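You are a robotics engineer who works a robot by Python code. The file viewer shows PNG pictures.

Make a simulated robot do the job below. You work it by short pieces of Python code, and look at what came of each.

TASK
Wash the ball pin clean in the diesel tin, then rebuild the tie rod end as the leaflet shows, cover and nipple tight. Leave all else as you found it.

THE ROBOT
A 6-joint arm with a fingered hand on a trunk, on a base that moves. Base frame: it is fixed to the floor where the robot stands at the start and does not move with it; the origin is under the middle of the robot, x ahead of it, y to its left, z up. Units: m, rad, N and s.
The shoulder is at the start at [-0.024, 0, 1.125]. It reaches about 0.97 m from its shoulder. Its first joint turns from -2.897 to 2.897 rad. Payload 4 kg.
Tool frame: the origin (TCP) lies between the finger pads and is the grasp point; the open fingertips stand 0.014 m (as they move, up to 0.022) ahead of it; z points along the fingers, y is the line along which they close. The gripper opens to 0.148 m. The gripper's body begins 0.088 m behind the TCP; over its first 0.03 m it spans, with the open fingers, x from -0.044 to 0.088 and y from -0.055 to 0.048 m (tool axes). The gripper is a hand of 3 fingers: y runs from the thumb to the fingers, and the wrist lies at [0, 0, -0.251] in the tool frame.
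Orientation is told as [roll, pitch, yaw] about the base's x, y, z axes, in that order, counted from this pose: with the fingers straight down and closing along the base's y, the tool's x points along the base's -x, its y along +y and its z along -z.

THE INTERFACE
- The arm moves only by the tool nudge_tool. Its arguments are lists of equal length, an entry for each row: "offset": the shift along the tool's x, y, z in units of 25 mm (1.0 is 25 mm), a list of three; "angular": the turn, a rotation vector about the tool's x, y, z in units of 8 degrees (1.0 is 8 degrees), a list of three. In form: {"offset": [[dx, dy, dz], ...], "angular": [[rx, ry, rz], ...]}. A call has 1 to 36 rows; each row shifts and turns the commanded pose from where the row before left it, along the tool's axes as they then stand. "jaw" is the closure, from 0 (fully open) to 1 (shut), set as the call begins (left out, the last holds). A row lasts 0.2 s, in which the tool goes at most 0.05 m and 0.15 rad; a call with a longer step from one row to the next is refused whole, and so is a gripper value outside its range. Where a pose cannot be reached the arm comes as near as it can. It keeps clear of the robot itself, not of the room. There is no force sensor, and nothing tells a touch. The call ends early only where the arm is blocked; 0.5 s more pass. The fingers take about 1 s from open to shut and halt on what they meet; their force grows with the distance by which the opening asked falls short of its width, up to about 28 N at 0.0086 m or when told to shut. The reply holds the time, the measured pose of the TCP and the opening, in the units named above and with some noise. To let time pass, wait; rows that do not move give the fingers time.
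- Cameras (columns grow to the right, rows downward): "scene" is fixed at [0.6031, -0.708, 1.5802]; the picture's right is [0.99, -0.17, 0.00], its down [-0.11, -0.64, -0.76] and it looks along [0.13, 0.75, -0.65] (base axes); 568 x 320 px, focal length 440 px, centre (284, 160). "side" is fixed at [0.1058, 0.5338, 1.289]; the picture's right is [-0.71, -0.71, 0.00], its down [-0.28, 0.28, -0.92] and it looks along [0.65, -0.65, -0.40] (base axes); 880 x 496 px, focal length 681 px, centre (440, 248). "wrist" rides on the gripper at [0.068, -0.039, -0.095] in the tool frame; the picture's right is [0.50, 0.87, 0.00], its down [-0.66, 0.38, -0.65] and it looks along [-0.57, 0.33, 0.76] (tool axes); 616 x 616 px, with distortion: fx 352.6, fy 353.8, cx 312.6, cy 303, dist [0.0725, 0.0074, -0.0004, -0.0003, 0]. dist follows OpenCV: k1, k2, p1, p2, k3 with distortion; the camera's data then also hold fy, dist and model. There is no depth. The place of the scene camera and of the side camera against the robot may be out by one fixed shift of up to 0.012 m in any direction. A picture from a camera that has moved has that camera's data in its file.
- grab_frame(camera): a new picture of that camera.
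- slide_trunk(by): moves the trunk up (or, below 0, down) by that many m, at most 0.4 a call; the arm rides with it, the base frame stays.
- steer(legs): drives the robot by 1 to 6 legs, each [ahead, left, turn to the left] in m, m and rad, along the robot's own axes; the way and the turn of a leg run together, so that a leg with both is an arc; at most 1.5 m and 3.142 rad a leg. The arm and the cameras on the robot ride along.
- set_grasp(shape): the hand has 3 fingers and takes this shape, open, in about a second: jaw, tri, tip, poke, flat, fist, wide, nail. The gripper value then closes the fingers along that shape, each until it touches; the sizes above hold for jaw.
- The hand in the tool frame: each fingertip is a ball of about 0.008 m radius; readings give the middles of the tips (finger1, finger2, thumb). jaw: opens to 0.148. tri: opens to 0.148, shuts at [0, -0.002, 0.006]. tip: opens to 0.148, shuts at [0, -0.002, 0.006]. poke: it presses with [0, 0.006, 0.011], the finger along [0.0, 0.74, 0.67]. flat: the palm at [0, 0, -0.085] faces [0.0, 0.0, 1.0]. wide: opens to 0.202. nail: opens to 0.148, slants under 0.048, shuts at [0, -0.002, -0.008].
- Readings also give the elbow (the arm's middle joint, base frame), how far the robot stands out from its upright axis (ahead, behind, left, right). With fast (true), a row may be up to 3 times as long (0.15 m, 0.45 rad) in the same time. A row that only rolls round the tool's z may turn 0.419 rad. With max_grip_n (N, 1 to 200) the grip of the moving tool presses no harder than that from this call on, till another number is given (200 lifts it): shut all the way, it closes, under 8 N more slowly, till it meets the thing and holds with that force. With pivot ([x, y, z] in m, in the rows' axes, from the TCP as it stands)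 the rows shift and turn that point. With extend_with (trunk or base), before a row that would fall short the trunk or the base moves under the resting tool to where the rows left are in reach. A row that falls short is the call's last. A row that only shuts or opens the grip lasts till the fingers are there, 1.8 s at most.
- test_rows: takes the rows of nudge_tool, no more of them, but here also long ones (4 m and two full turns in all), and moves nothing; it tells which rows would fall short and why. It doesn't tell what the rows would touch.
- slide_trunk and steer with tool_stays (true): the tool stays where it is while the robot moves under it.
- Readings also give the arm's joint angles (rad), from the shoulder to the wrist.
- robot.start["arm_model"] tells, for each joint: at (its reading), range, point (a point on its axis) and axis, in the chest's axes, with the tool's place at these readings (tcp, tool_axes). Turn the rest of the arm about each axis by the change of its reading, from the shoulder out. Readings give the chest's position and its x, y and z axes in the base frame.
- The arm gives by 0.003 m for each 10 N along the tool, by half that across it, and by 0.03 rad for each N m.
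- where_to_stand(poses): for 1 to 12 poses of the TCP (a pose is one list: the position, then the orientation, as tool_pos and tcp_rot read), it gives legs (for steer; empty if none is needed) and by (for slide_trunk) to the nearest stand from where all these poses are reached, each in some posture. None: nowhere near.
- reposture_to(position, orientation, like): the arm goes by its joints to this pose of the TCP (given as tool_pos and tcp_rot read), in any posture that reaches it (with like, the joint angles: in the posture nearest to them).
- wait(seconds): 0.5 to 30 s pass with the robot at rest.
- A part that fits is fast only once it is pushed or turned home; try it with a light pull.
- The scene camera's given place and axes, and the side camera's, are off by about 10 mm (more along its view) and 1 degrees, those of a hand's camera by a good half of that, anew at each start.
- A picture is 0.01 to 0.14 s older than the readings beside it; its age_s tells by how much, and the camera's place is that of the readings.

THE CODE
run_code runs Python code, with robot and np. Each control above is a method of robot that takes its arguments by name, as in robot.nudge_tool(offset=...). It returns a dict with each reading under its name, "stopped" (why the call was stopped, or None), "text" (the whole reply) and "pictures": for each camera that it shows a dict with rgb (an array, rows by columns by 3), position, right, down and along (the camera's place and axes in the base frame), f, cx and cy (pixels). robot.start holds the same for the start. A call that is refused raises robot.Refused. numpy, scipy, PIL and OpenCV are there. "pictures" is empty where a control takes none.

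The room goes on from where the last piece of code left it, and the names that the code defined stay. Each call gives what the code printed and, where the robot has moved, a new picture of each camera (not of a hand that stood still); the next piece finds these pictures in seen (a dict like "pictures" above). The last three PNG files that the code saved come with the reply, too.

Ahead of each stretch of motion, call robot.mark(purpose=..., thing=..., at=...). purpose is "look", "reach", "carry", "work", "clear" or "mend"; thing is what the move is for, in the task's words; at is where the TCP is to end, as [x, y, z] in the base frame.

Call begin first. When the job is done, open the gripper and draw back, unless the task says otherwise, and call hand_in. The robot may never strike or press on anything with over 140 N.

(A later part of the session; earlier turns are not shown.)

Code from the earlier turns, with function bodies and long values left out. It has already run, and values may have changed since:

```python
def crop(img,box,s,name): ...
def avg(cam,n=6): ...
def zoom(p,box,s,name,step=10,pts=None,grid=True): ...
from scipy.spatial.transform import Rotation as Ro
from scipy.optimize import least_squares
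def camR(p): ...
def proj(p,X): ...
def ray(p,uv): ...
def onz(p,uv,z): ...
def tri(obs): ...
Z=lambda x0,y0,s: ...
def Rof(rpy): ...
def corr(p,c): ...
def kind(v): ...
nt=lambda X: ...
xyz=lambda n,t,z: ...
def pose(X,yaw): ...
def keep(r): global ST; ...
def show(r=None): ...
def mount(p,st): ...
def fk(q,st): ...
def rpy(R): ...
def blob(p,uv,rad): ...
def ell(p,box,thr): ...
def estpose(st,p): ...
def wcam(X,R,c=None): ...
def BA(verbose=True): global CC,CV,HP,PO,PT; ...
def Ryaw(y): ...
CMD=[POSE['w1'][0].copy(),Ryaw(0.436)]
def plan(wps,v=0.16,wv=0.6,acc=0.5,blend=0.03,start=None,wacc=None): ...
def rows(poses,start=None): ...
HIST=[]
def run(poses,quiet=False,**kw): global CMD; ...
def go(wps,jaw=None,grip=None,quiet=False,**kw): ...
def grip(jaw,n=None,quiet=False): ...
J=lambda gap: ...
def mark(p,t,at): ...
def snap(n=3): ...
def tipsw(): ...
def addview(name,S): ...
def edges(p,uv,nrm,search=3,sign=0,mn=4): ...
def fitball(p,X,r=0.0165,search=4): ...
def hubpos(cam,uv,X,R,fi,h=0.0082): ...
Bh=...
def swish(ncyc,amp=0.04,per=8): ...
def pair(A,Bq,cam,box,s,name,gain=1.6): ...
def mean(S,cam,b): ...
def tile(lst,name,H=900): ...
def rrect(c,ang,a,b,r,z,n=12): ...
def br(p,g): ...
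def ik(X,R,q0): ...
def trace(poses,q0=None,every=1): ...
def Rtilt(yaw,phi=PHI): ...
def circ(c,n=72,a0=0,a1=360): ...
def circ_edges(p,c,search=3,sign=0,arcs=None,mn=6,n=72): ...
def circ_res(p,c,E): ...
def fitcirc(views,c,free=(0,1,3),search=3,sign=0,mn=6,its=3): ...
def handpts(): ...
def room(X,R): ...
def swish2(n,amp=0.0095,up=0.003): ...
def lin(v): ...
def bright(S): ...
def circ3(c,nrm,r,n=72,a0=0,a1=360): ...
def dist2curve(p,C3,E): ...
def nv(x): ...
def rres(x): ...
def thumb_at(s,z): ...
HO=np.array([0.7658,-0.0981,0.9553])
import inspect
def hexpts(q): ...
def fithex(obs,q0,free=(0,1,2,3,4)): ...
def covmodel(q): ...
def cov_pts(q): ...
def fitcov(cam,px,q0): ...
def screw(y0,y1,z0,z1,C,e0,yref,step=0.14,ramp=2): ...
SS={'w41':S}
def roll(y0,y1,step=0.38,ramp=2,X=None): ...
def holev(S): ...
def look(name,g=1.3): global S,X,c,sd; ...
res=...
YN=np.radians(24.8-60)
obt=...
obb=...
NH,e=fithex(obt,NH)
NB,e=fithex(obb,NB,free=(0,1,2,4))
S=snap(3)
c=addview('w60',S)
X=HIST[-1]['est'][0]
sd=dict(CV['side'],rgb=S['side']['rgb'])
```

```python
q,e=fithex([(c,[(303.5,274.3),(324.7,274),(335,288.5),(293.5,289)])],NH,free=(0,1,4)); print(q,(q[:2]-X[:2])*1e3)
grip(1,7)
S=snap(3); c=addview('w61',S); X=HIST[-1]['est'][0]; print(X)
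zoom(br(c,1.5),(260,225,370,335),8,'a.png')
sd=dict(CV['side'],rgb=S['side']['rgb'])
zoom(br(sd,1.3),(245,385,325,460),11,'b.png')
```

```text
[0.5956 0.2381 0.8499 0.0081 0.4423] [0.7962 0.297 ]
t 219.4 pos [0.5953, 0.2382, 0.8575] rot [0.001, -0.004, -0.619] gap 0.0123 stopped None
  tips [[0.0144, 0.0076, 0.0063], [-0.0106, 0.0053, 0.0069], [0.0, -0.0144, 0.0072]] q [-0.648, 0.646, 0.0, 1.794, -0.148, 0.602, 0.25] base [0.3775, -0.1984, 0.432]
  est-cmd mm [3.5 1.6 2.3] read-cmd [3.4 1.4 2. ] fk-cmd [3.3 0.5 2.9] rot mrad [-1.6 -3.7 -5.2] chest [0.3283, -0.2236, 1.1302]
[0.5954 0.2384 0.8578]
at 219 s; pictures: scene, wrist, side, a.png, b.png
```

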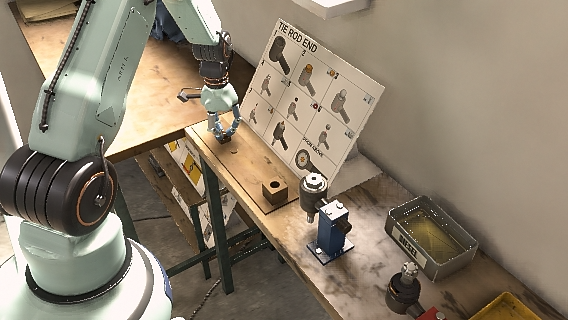

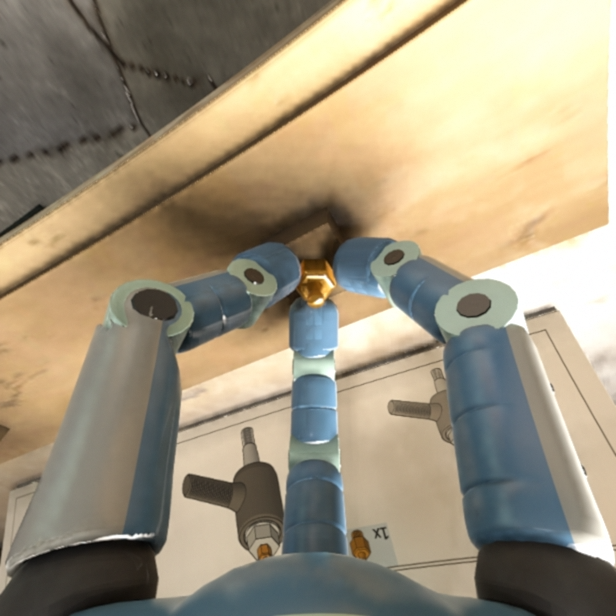

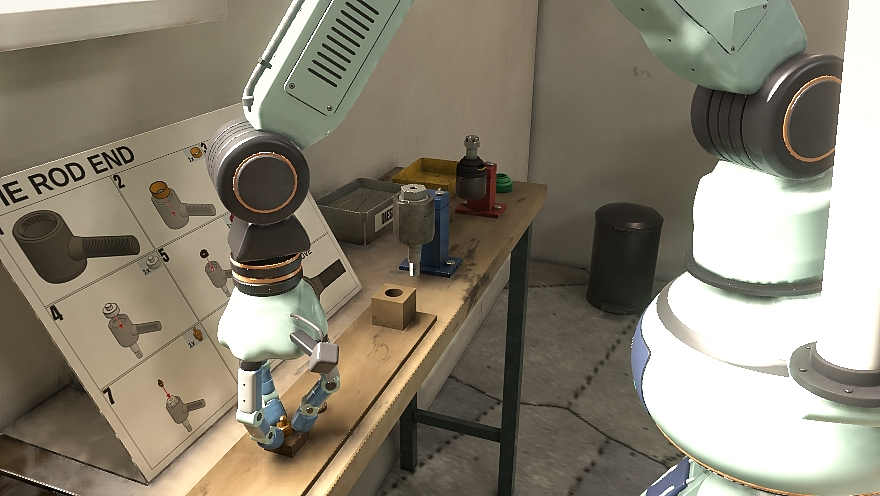

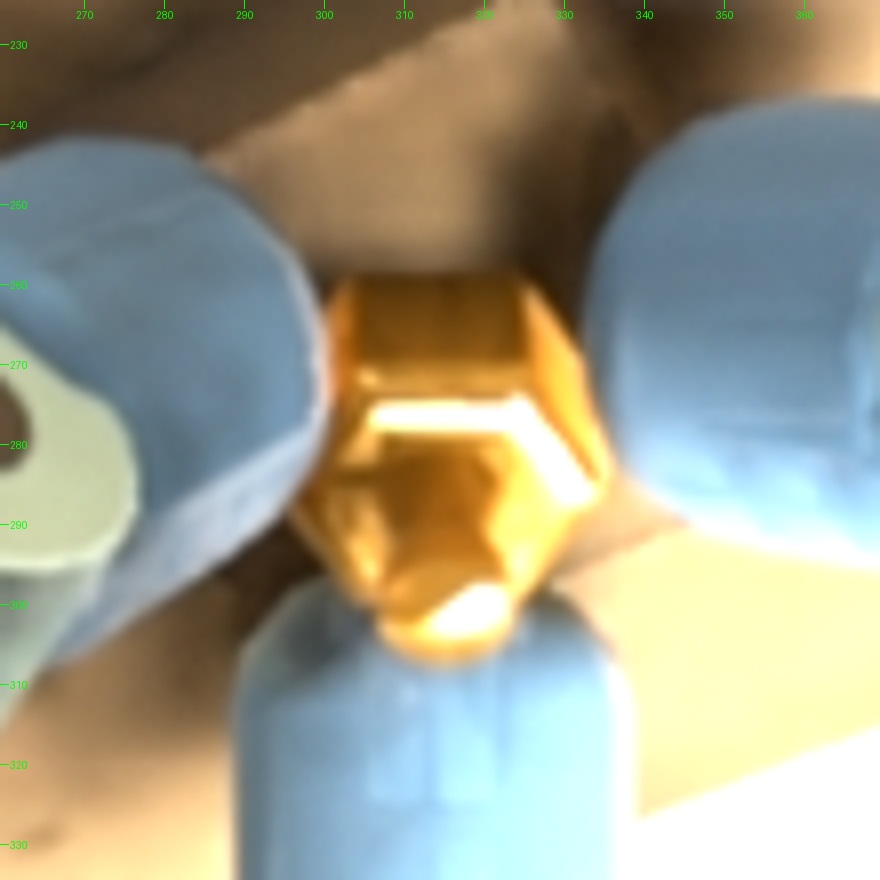

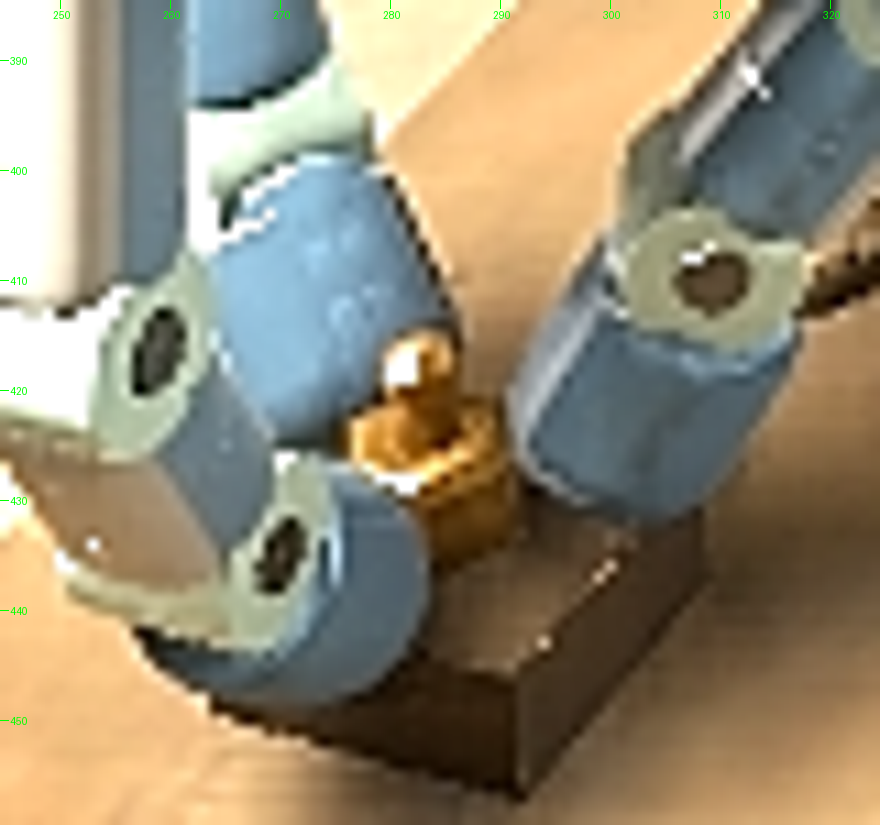

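```python
Xn=CMD[0]+[0.0009,0.0003,0.0014]
run([(Xn,CMD[1])]*5,jaw=1,max_grip_n=7)
S=snap(3); c=addview('w62',S); X=HIST[-1]['est'][0]; print(X)
zoom(br(c,1.5),(260,225,370,335),8,'a.png')
sd=dict(CV['side'],rgb=S['side']['rgb'])
zoom(br(sd,1.3),(245,385,325,460),11,'b.png')
```

```text
t 220.5 pos [0.5949, 0.2377, 0.8566] rot [-0.002, -0.004, -0.62] gap 0.0106 stopped None
  tips [[0.0123, 0.0065, 0.006], [-0.0107, 0.0057, 0.0062], [-0.0001, -0.0133, 0.0059]] q [-0.648, 0.648, 0.0, 1.792, -0.145, 0.604, 0.248] base [0.3775, -0.1984, 0.432]
  est-cmd mm [2.3 1.3 0.2] read-cmd [ 2.1  0.6 -0.3] fk-cmd [1.7 0.5 0.8] rot mrad [-4.3 -1.6 -4.6] chest [0.328, -0.2234, 1.1301]
[0.5951 0.2384 0.8571]
at 221 s; pictures: scene, wrist, side, a.png, b.png
```

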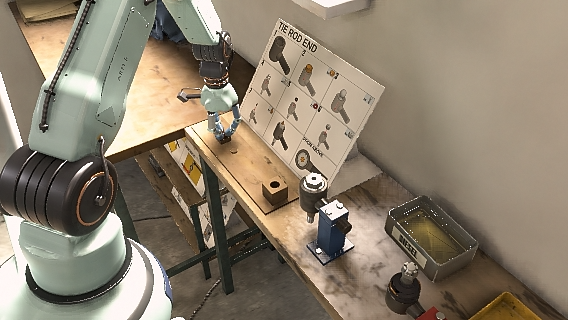

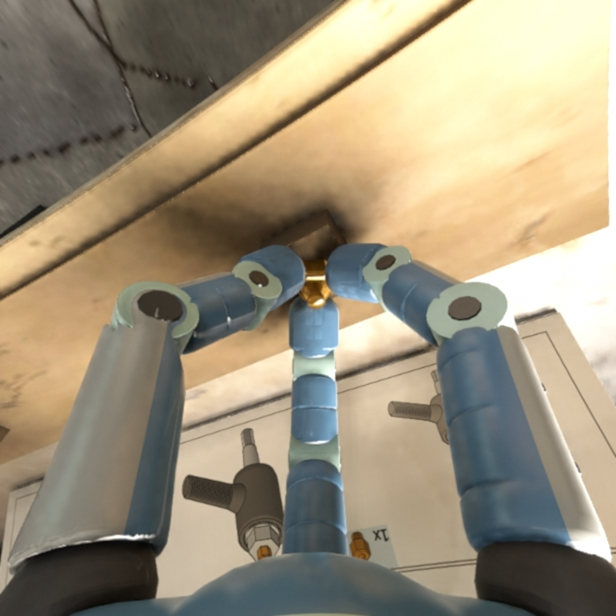

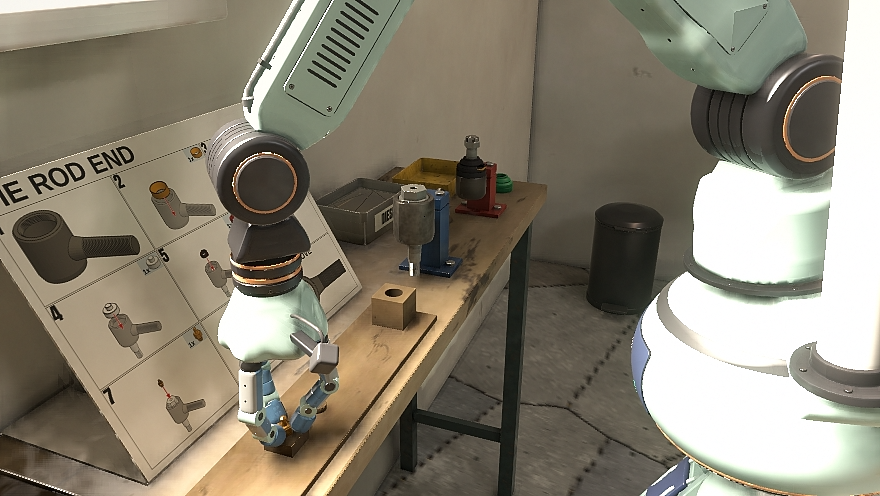

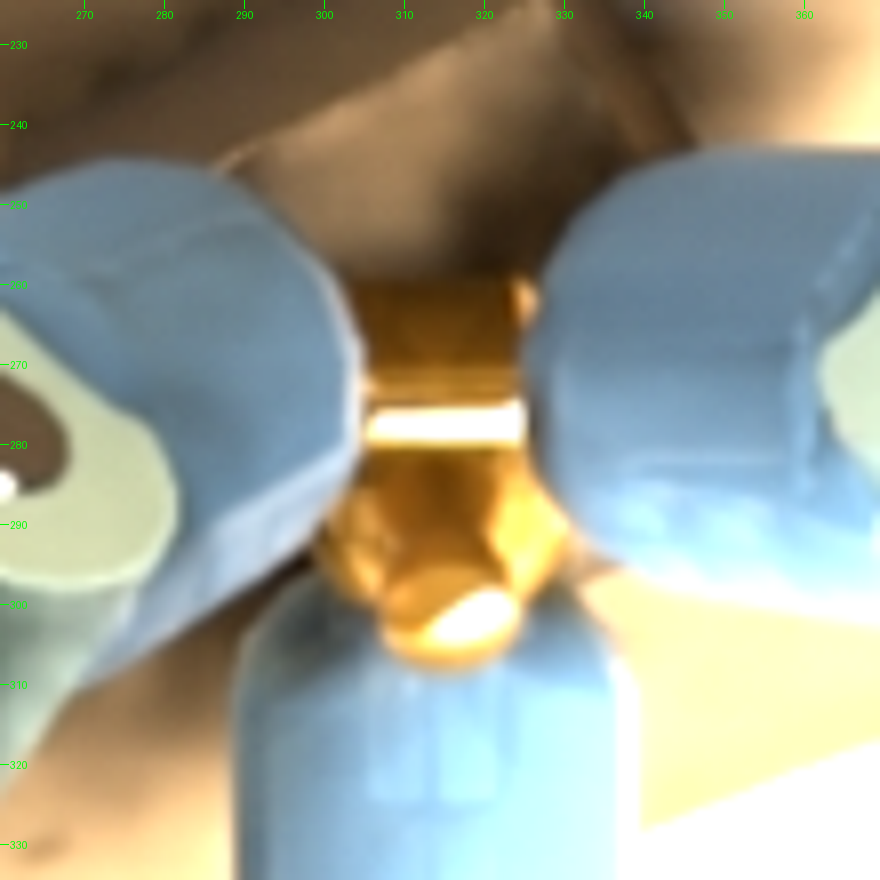

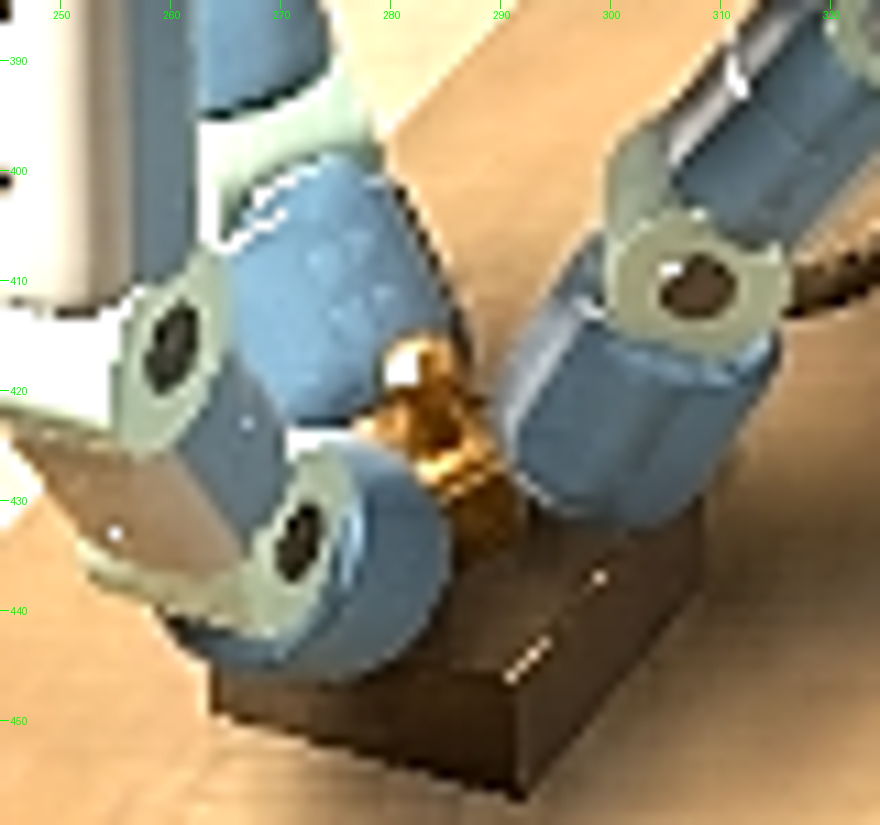

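```python
mark('carry','nipple',[HO[0],HO[1],0.992])
go([(CMD[0]+[0,0,0.028],None)],v=0.04,acc=0.1,grip=9)
S=snap(4); c=addview('w63',S); X=HIST[-1]['est'][0]; print(X)
zoom(br(c,1.5),(260,215,370,335),8,'a.png')
sd=dict(CV['side'],rgb=S['side']['rgb'])
zoom(br(sd,1.3),(250,375,325,455),11,'b.png')
sc=dict(CV['scene'],rgb=S['scene']['rgb'])
zoom(br(sc,1.3),(200,105,245,150),18,'c.png',step=5)
```

```text
t 222.0 pos [0.5958, 0.2374, 0.8845] rot [0.0, -0.003, -0.62] gap 0.0107 stopped None
  tips [[0.0109, 0.0074, 0.0051], [-0.01, 0.0061, 0.0047], [-0.0001, -0.0133, 0.0059]] q [-0.651, 0.592, 0.0, 1.794, -0.136, 0.656, 0.239] base [0.3775, -0.1984, 0.432]
  est-cmd mm [ 2.4  1.1 -0.4] read-cmd [ 3.   0.3 -0.4] fk-cmd [2.5 0.4 0.8] rot mrad [-2.3 -1.2 -5.7] chest [0.328, -0.2233, 1.1301]
[0.5952 0.2382 0.8845]
at 222 s; pictures: scene, wrist, side, a.png, b.png, c.png
```

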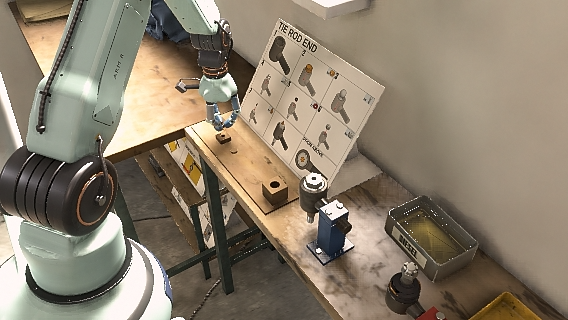

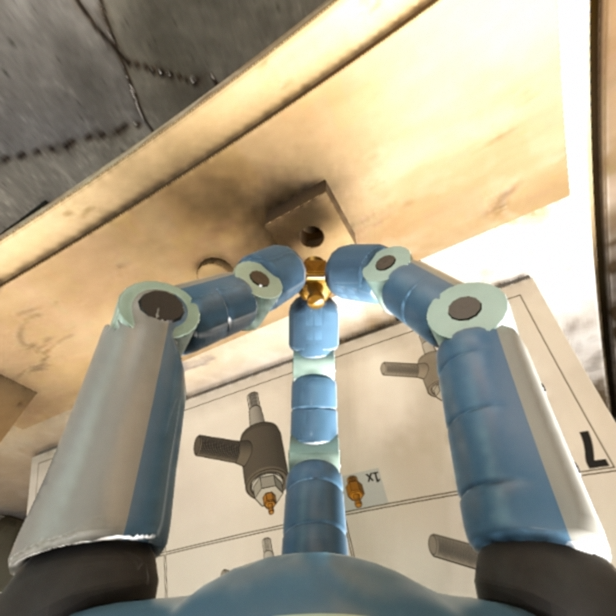

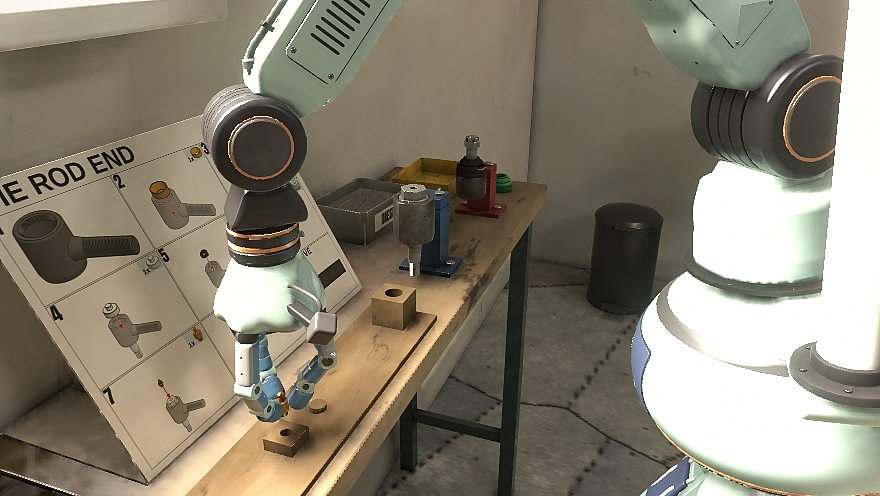

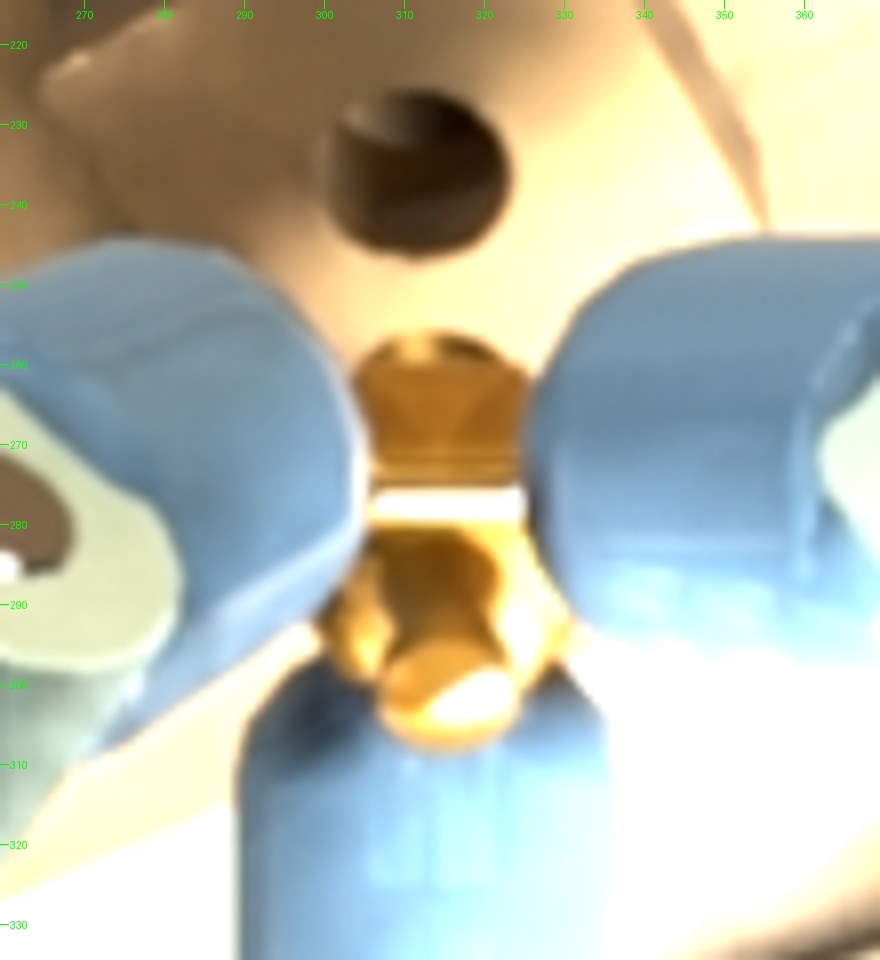

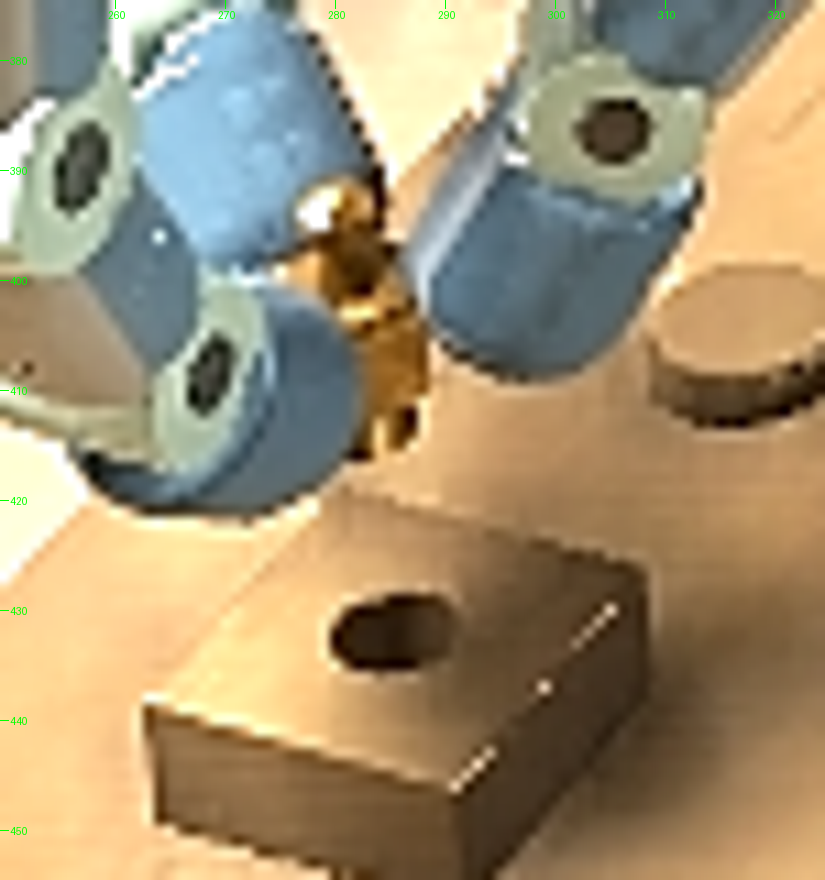

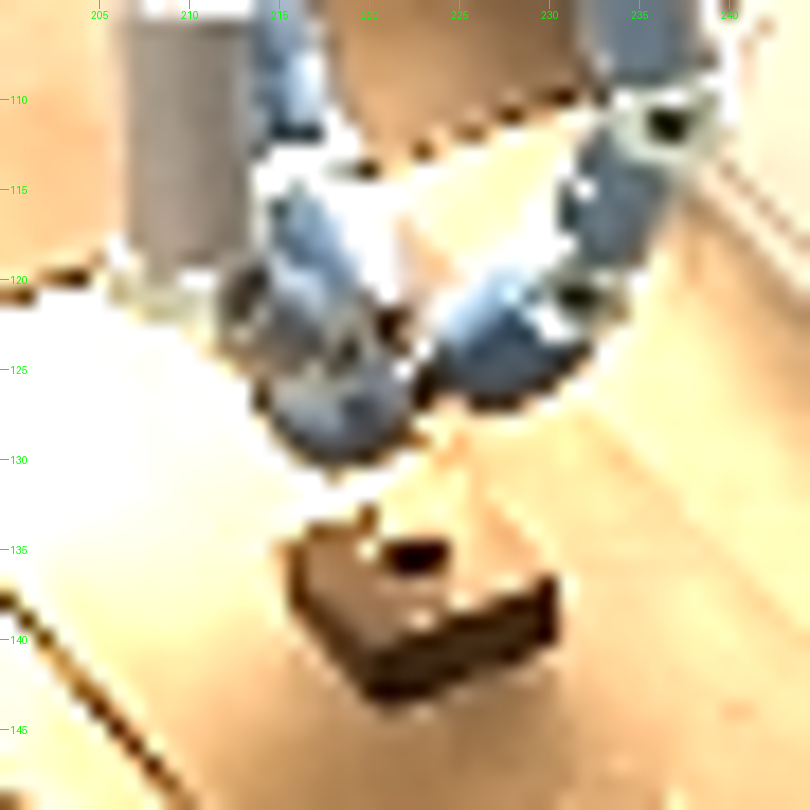

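```python
pw=np.array([(305,259.3),(308,257),(313,255.7),(318,256.7),(322,259)]); ps=np.array([(281.5,416.2),(284,416),(286.5,414.5),(287.3,413)])
def resn(q):
    C3=circ(q,120); return np.r_[dist2curve(pw,proj(c,C3)),dist2curve(ps,proj(sd,C3))]
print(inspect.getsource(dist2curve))
for r0 in (0.004,0.0045,0.005):
    s=least_squares(lambda q:resn([*q,r0]),[X[0],X[1],X[2]-0.021],x_scale=.001); print(r0,((s.x-X)*1e3).round(1),np.abs(s.fun).mean().round(2))
Bh,res=tri([(c,np.array([315.5,299.7])),(sd,np.array([280,393.8]))]); print('ball',((Bh-X)*1e3).round(1),res)
print('hole in block',tri([(c,np.array([311.7,236])),(sd,np.array([285,432]))]))
```

```text
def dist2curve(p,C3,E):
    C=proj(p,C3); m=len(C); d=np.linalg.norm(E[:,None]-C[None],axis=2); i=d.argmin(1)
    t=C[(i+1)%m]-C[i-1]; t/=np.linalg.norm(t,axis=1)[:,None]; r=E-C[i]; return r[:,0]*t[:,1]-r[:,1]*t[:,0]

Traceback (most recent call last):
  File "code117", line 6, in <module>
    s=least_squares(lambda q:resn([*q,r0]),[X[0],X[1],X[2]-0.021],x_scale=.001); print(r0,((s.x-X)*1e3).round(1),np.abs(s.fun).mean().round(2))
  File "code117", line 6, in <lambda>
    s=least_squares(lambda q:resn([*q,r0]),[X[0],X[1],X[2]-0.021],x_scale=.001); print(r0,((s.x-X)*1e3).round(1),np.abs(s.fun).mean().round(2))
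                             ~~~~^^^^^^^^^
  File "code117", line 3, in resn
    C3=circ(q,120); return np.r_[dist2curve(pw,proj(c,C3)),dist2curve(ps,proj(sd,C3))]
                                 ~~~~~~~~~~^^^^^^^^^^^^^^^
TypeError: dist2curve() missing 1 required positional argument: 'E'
at 222 s; pictures: none, as the robot has not moved
```

```python
def resn(q):
    C3=circ(q,120); return np.r_[dist2curve(c,C3,pw),dist2curve(sd,C3,ps)]
for r0 in (0.004,0.0045,0.005):
    s=least_squares(lambda q:resn([*q,r0]),[X[0],X[1],X[2]-0.021],x_scale=.001); print(r0,((s.x-X)*1e3).round(1),np.abs(s.fun).mean().round(2))
Bh,res=tri([(c,np.array([315.5,299.7])),(sd,np.array([280,393.8]))]); print('ball',((Bh-X)*1e3).round(1),res)
print('hole in block',tri([(c,np.array([311.7,236])),(sd,np.array([285,432]))]))
```

```text
0.004 [ -3.5   0.5 -17.8] 0.29
0.0045 [ -3.2   0.5 -17.5] 0.26
0.005 [ -2.8   0.5 -17.2] 0.3
ball [-3.1  1.4  4.7] [array([0.9, 1.7]), array([0.6, 0.4])]
hole in block (array([0.5927, 0.2382, 0.8437]), [array([0.9, 1. ]), array([0.6, 0.2])])
at 222 s; pictures: none, as the robot has not moved
```

```python
X0=CMD[0]; YW=0.8
tg=np.array([0.7646,-0.0999,0.9945])
wp=[([X0[0]+0.004,X0[1]-0.008,0.97],YN+0.1),([0.68,0.068,1.03],0.15),([tg[0],tg[1],1.03],YW),(tg,YW)]
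go(wp,v=0.15,wv=0.6,acc=0.35,blend=[0.05,0.08,0.028])
def look2(name,g=1.3):
    global S,c,X,sd
    S=snap(4); c=addview(name,S); SS[name]=S; X=HIST[-1]['est'][0]; print(X)
    zoom(br(c,g),(258,205,372,325),8,'a.png')
    sd=dict(CV['side'],rgb=S['side']['rgb'])
    zoom(br(sd,1.3),(388,155,440,205),18,'b.png',step=5)
look2('w64')
```

```text
t 226.3 pos [0.7647, -0.0994, 0.9962] rot [0.002, 0.0, 0.794] gap 0.0105 stopped None
  tips [[0.0109, 0.0082, 0.0051], [-0.0105, 0.006, 0.0058], [-0.0002, -0.0118, 0.0044]] q [0.18, 0.197, 0.0, 2.042, 0.035, 0.773, -2.133] base [0.3775, -0.1984, 0.432]
  est-cmd mm [-0.1  0.7  1.8] read-cmd [0.1 0.5 1.7] fk-cmd [ 0.3 -0.1  2.1] rot mrad [ 0.4  1.2 -6.5] chest [0.328, -0.2232, 1.1301]
[ 0.7645 -0.0992  0.9963]
at 226 s; pictures: scene, wrist, side, a.png, b.png
```

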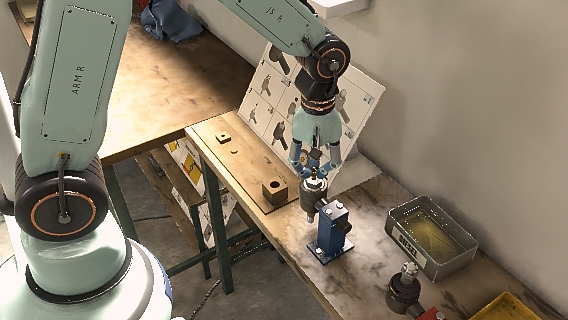

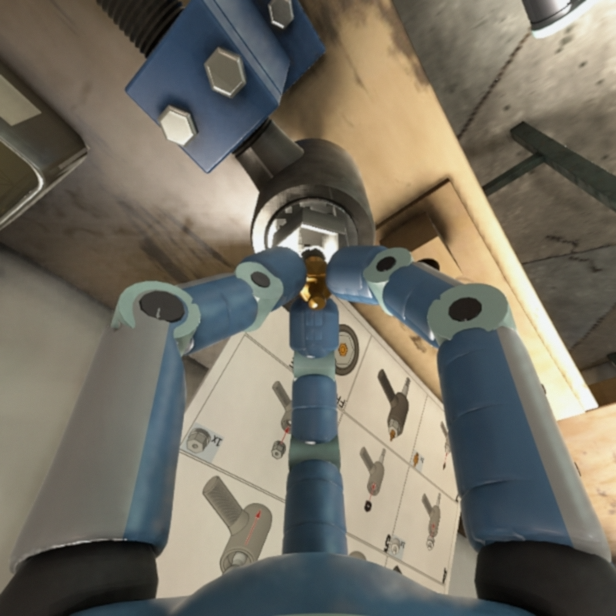

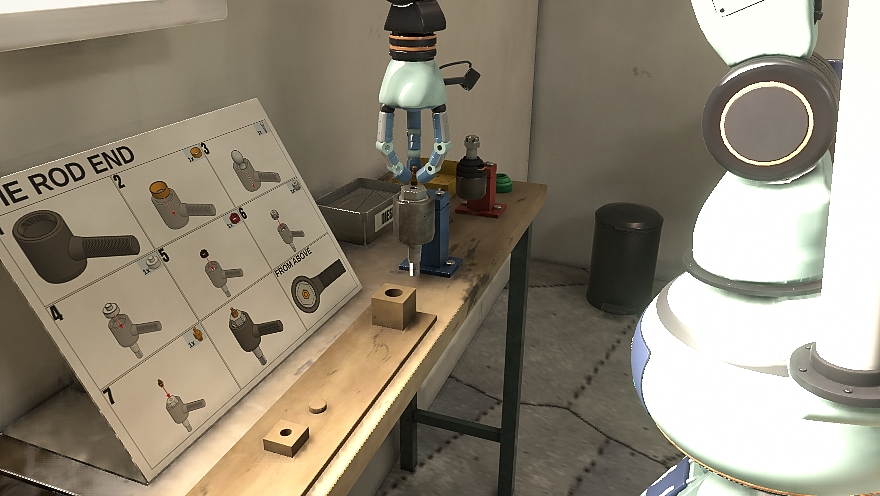

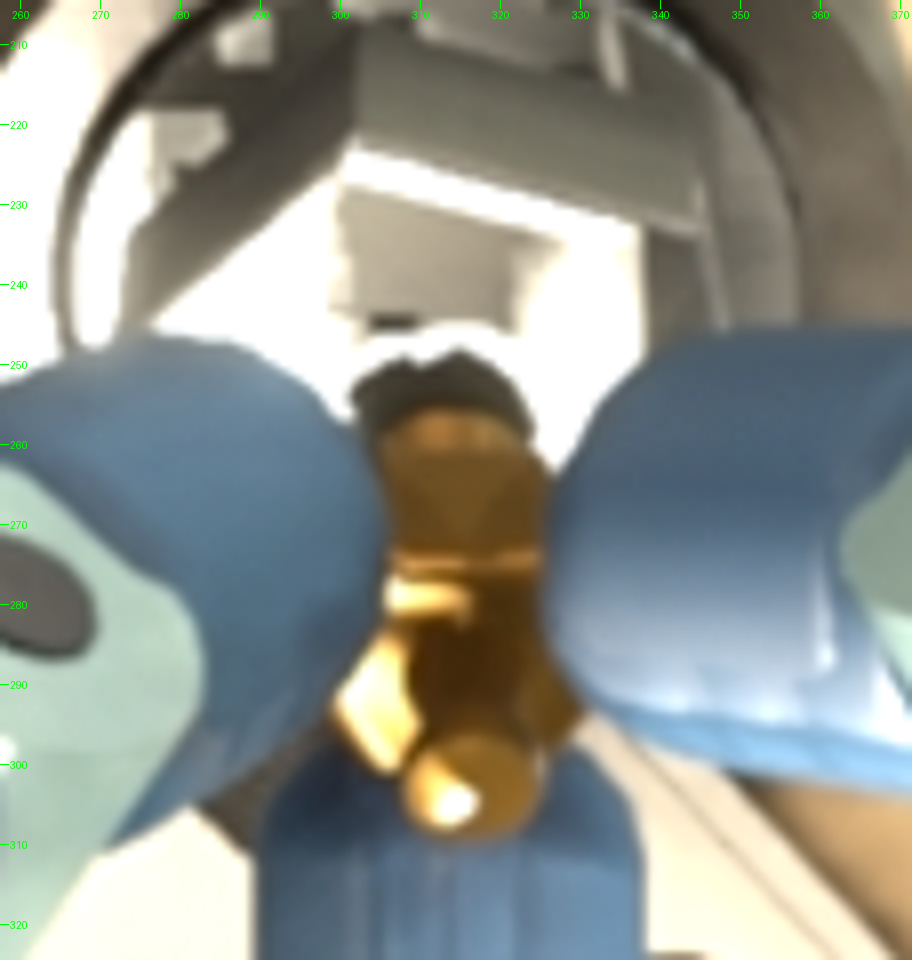

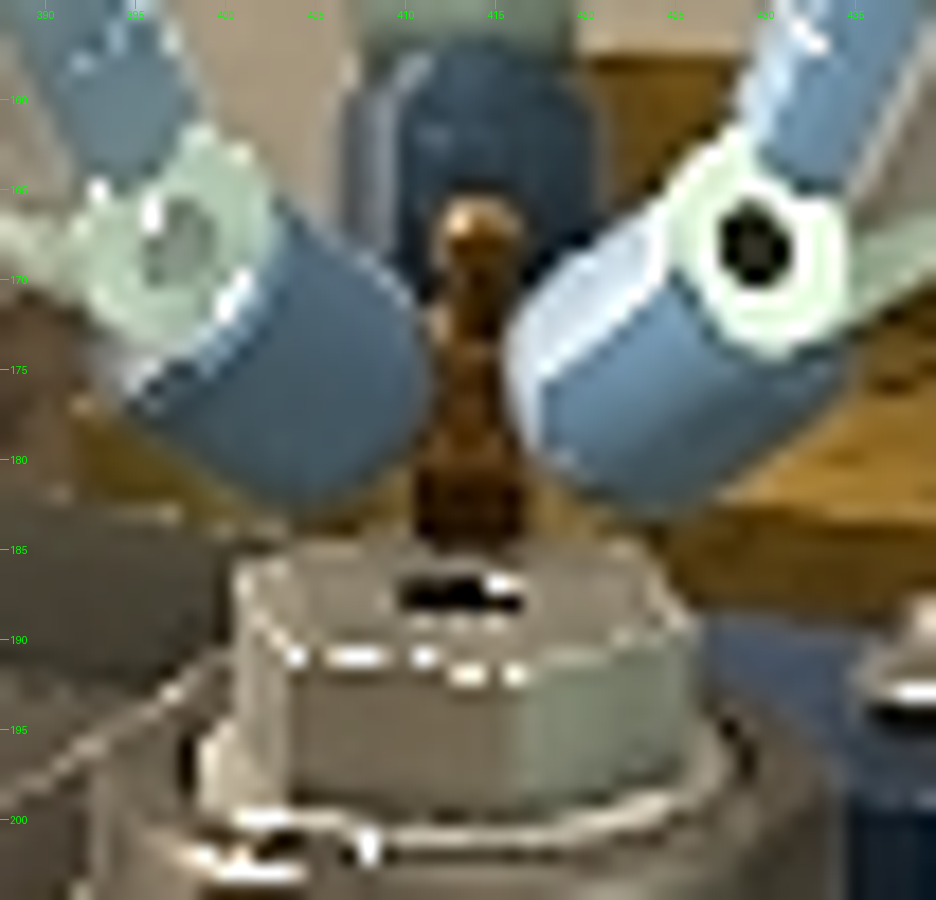

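```python
TIP=np.array([0,0,0.020])   # stub end in tool axes
RT=Ro.from_rotvec(np.radians(2.7)*np.array([np.cos(np.radians(106)),np.sin(np.radians(106)),0])).as_matrix()
tip=CMD[0]+CMD[1]@TIP+[0.0008,0.0004,-0.0045]; Rn=RT@CMD[1]
go([(tip-Rn@TIP,Rn)],v=0.015,wv=0.1)
look2('w65')
```

```text
t 227.4 pos [0.7687, -0.0988, 0.99] rot [0.021, 0.041, 0.794] gap 0.0105 stopped None
  tips [[0.0109, 0.0082, 0.0051], [-0.0096, 0.006, 0.0054], [-0.0003, -0.0118, 0.006]] q [0.178, 0.236, 0.0, 2.002, 0.028, 0.819, -2.126] base [0.3775, -0.1984, 0.432]
  est-cmd mm [1.4 0.6 0.2] read-cmd [2.4 0.4 0. ] fk-cmd [ 0.8 -0.6  0.8] rot mrad [-2.  -2.1 -5.9] chest [0.3281, -0.2233, 1.1301]
[ 0.7677 -0.0986  0.9902]
at 227 s; pictures: scene, wrist, side, a.png, b.png
```

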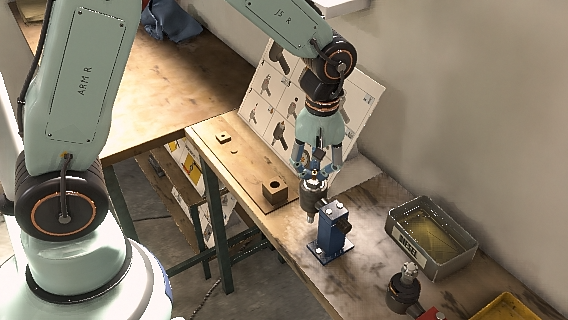

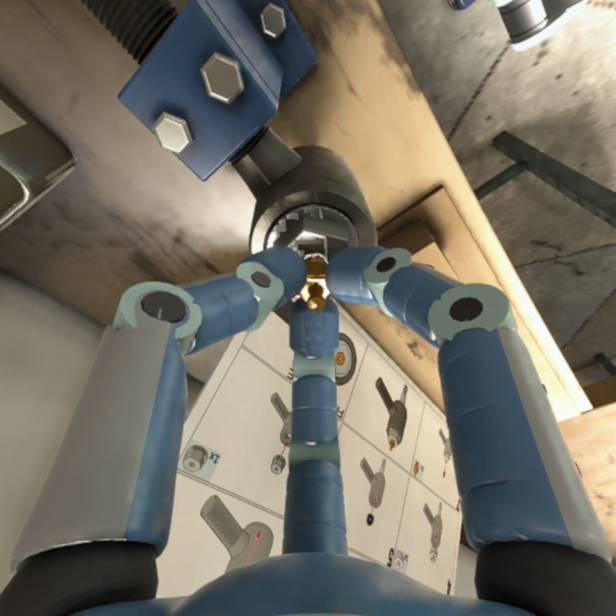

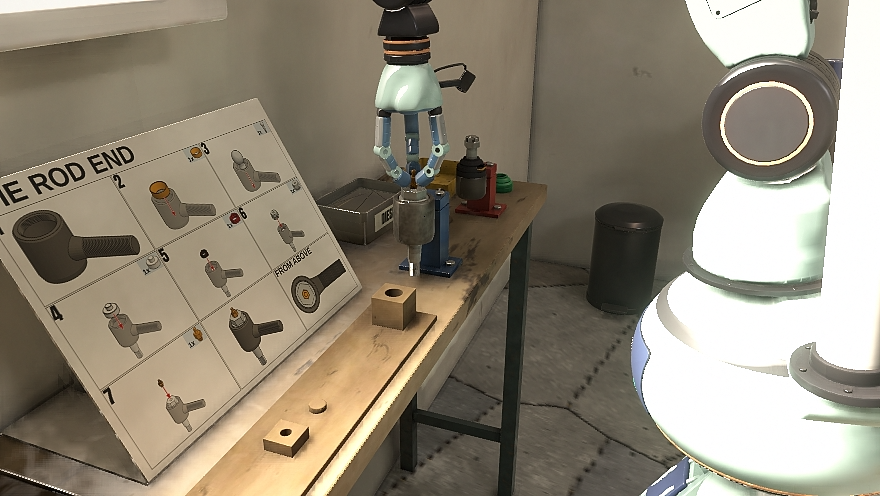

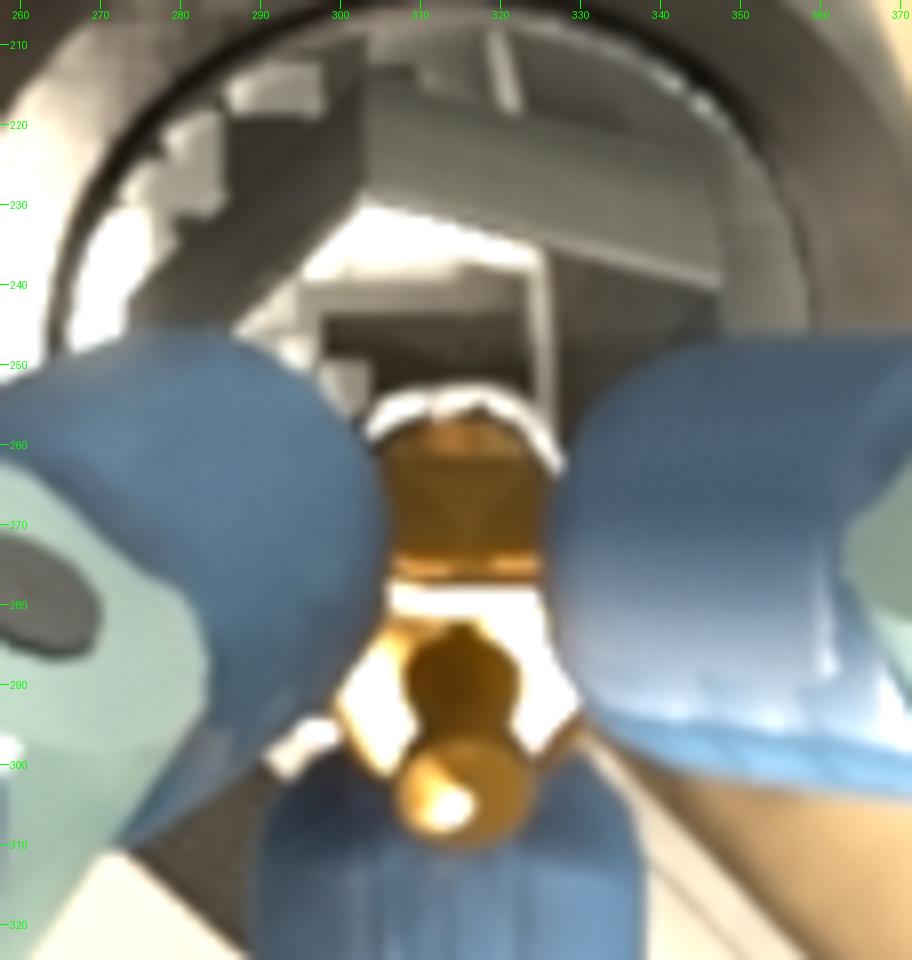

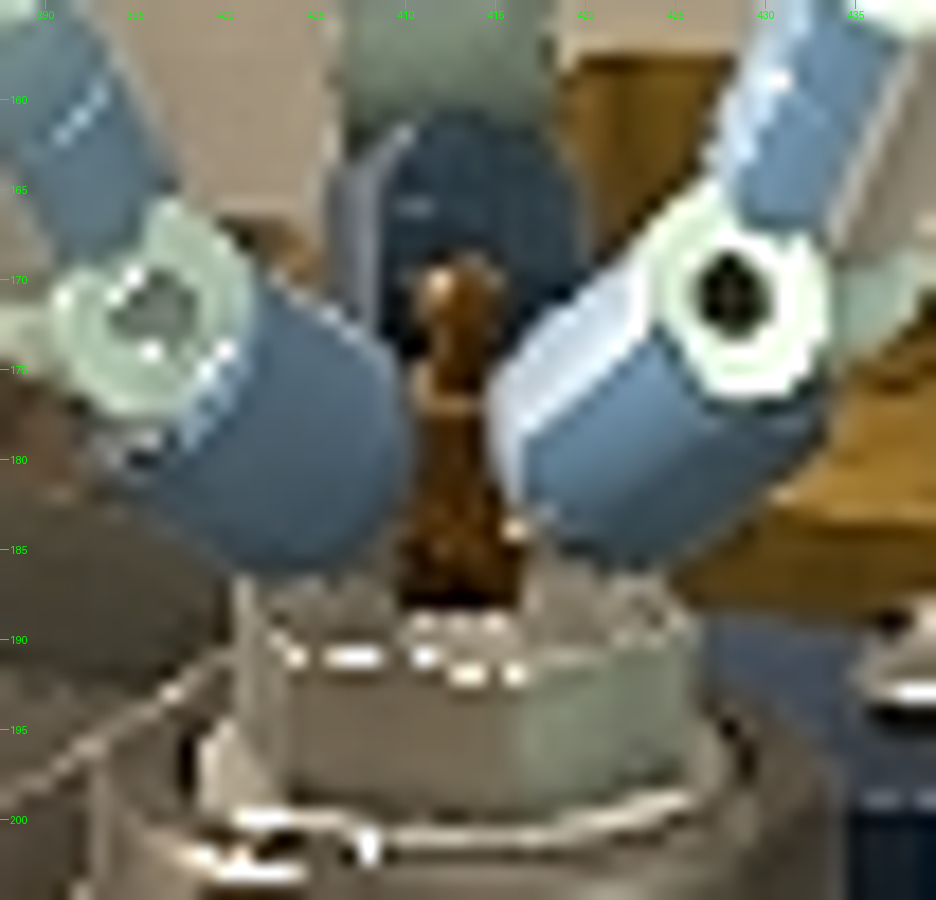

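```python
go([(CMD[0]+[0,0,-0.0025],None)],v=0.01)
look2('w66')
```

```text
t 228.3 pos [0.767, -0.0993, 0.9877] rot [0.021, 0.041, 0.794] gap 0.0103 stopped None
  tips [[0.0109, 0.0082, 0.0051], [-0.0115, 0.0056, 0.0066], [-0.0003, -0.0118, 0.006]] q [0.178, 0.239, 0.0, 2.004, 0.028, 0.813, -2.126] base [0.3775, -0.1984, 0.432]
  est-cmd mm [0.7 0.4 0.3] read-cmd [ 0.7 -0.1  0.2] fk-cmd [ 0.9 -0.5  1.4] rot mrad [-1.4 -2.2 -6.5] chest [0.328, -0.2232, 1.1301]
[ 0.767  -0.0988  0.9878]
at 228 s; pictures: scene, wrist, side, a.png, b.png
```

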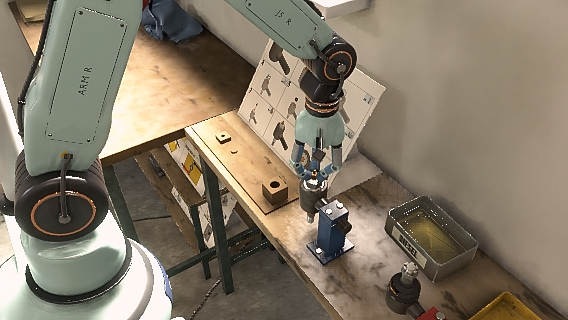

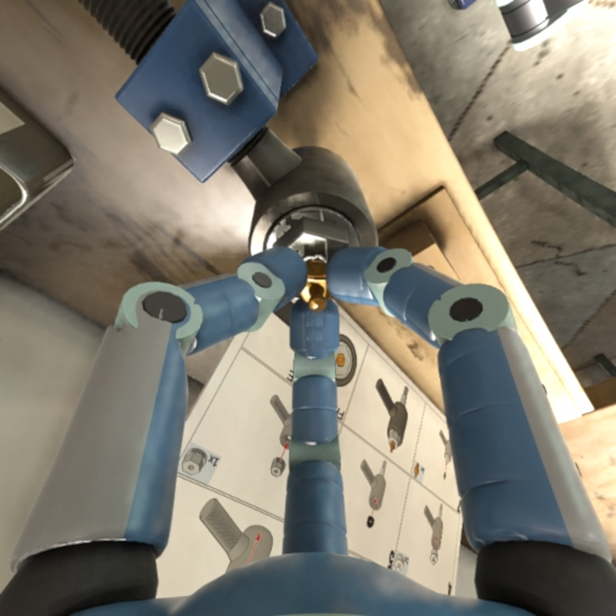

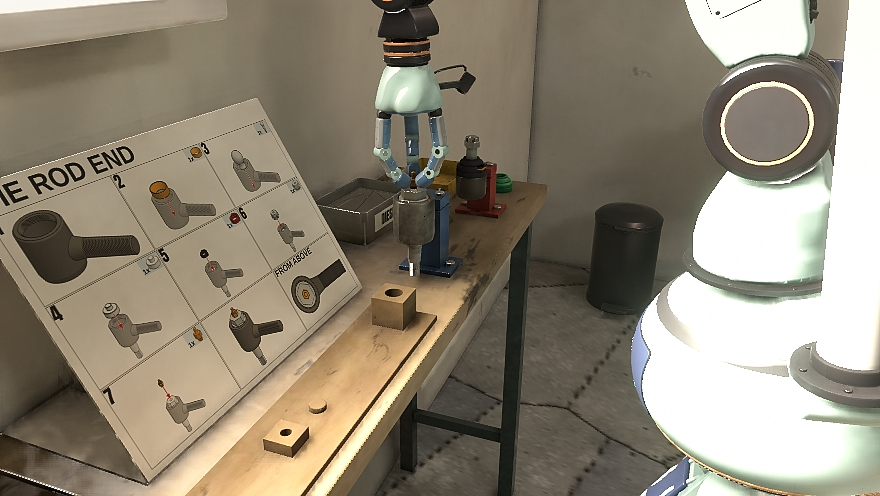

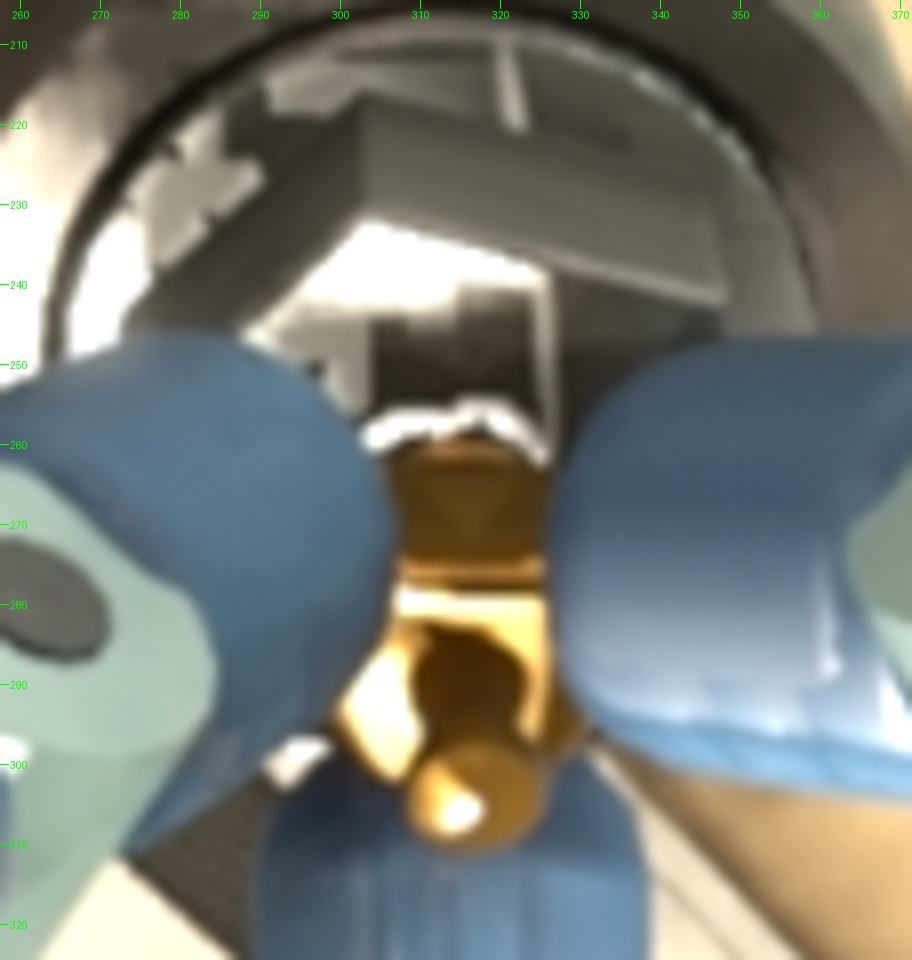

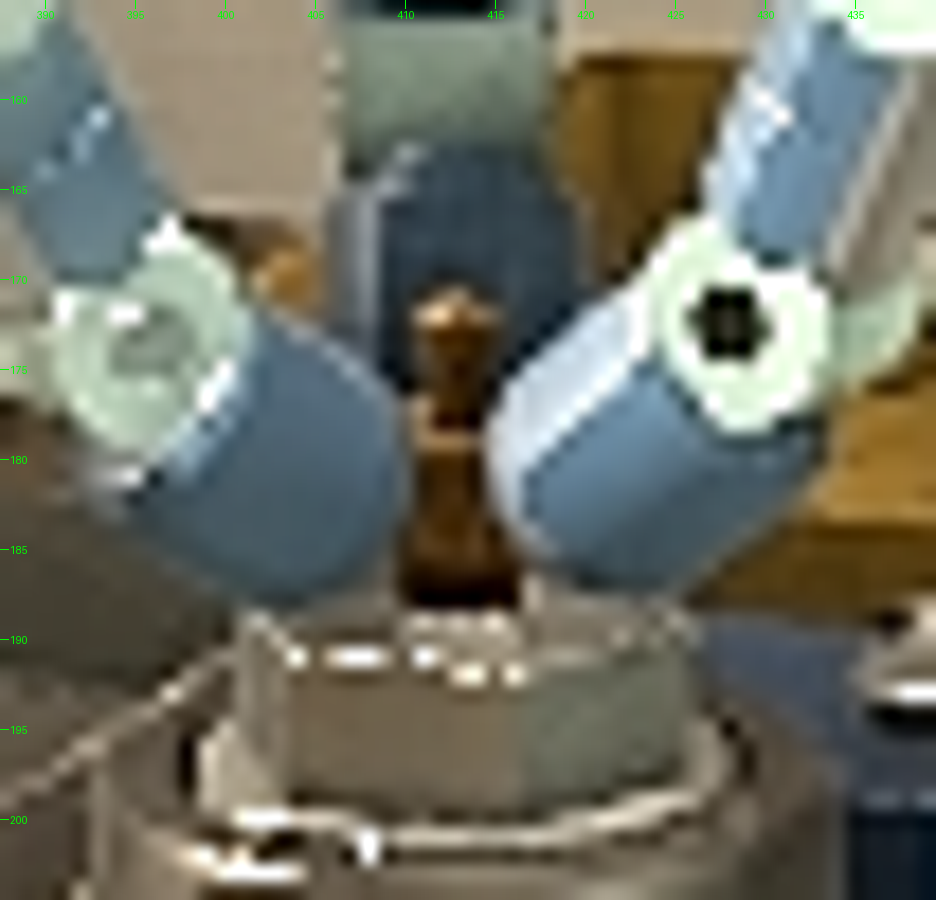

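```python
go([(CMD[0]+[0,0,-0.0018],None)],v=0.01)
look2('w67')
```

```text
t 229.2 pos [0.7678, -0.0984, 0.9879] rot [0.021, 0.041, 0.794] gap 0.0108 stopped None
  tips [[0.0109, 0.0082, 0.0051], [-0.0088, 0.0058, 0.0058], [0.0003, -0.0124, 0.0053]] q [0.178, 0.239, 0.0, 2.005, 0.03, 0.812, -2.126] base [0.3775, -0.1984, 0.432]
  est-cmd mm [1.1 1.  2. ] read-cmd [1.5 0.8 2.2] fk-cmd [ 0.5 -0.3  3. ] rot mrad [-1.2 -2.3 -6.6] chest [0.3279, -0.2233, 1.1301]
[ 0.7674 -0.0983  0.9876]
at 229 s; pictures: scene, wrist, side, a.png, b.png
```

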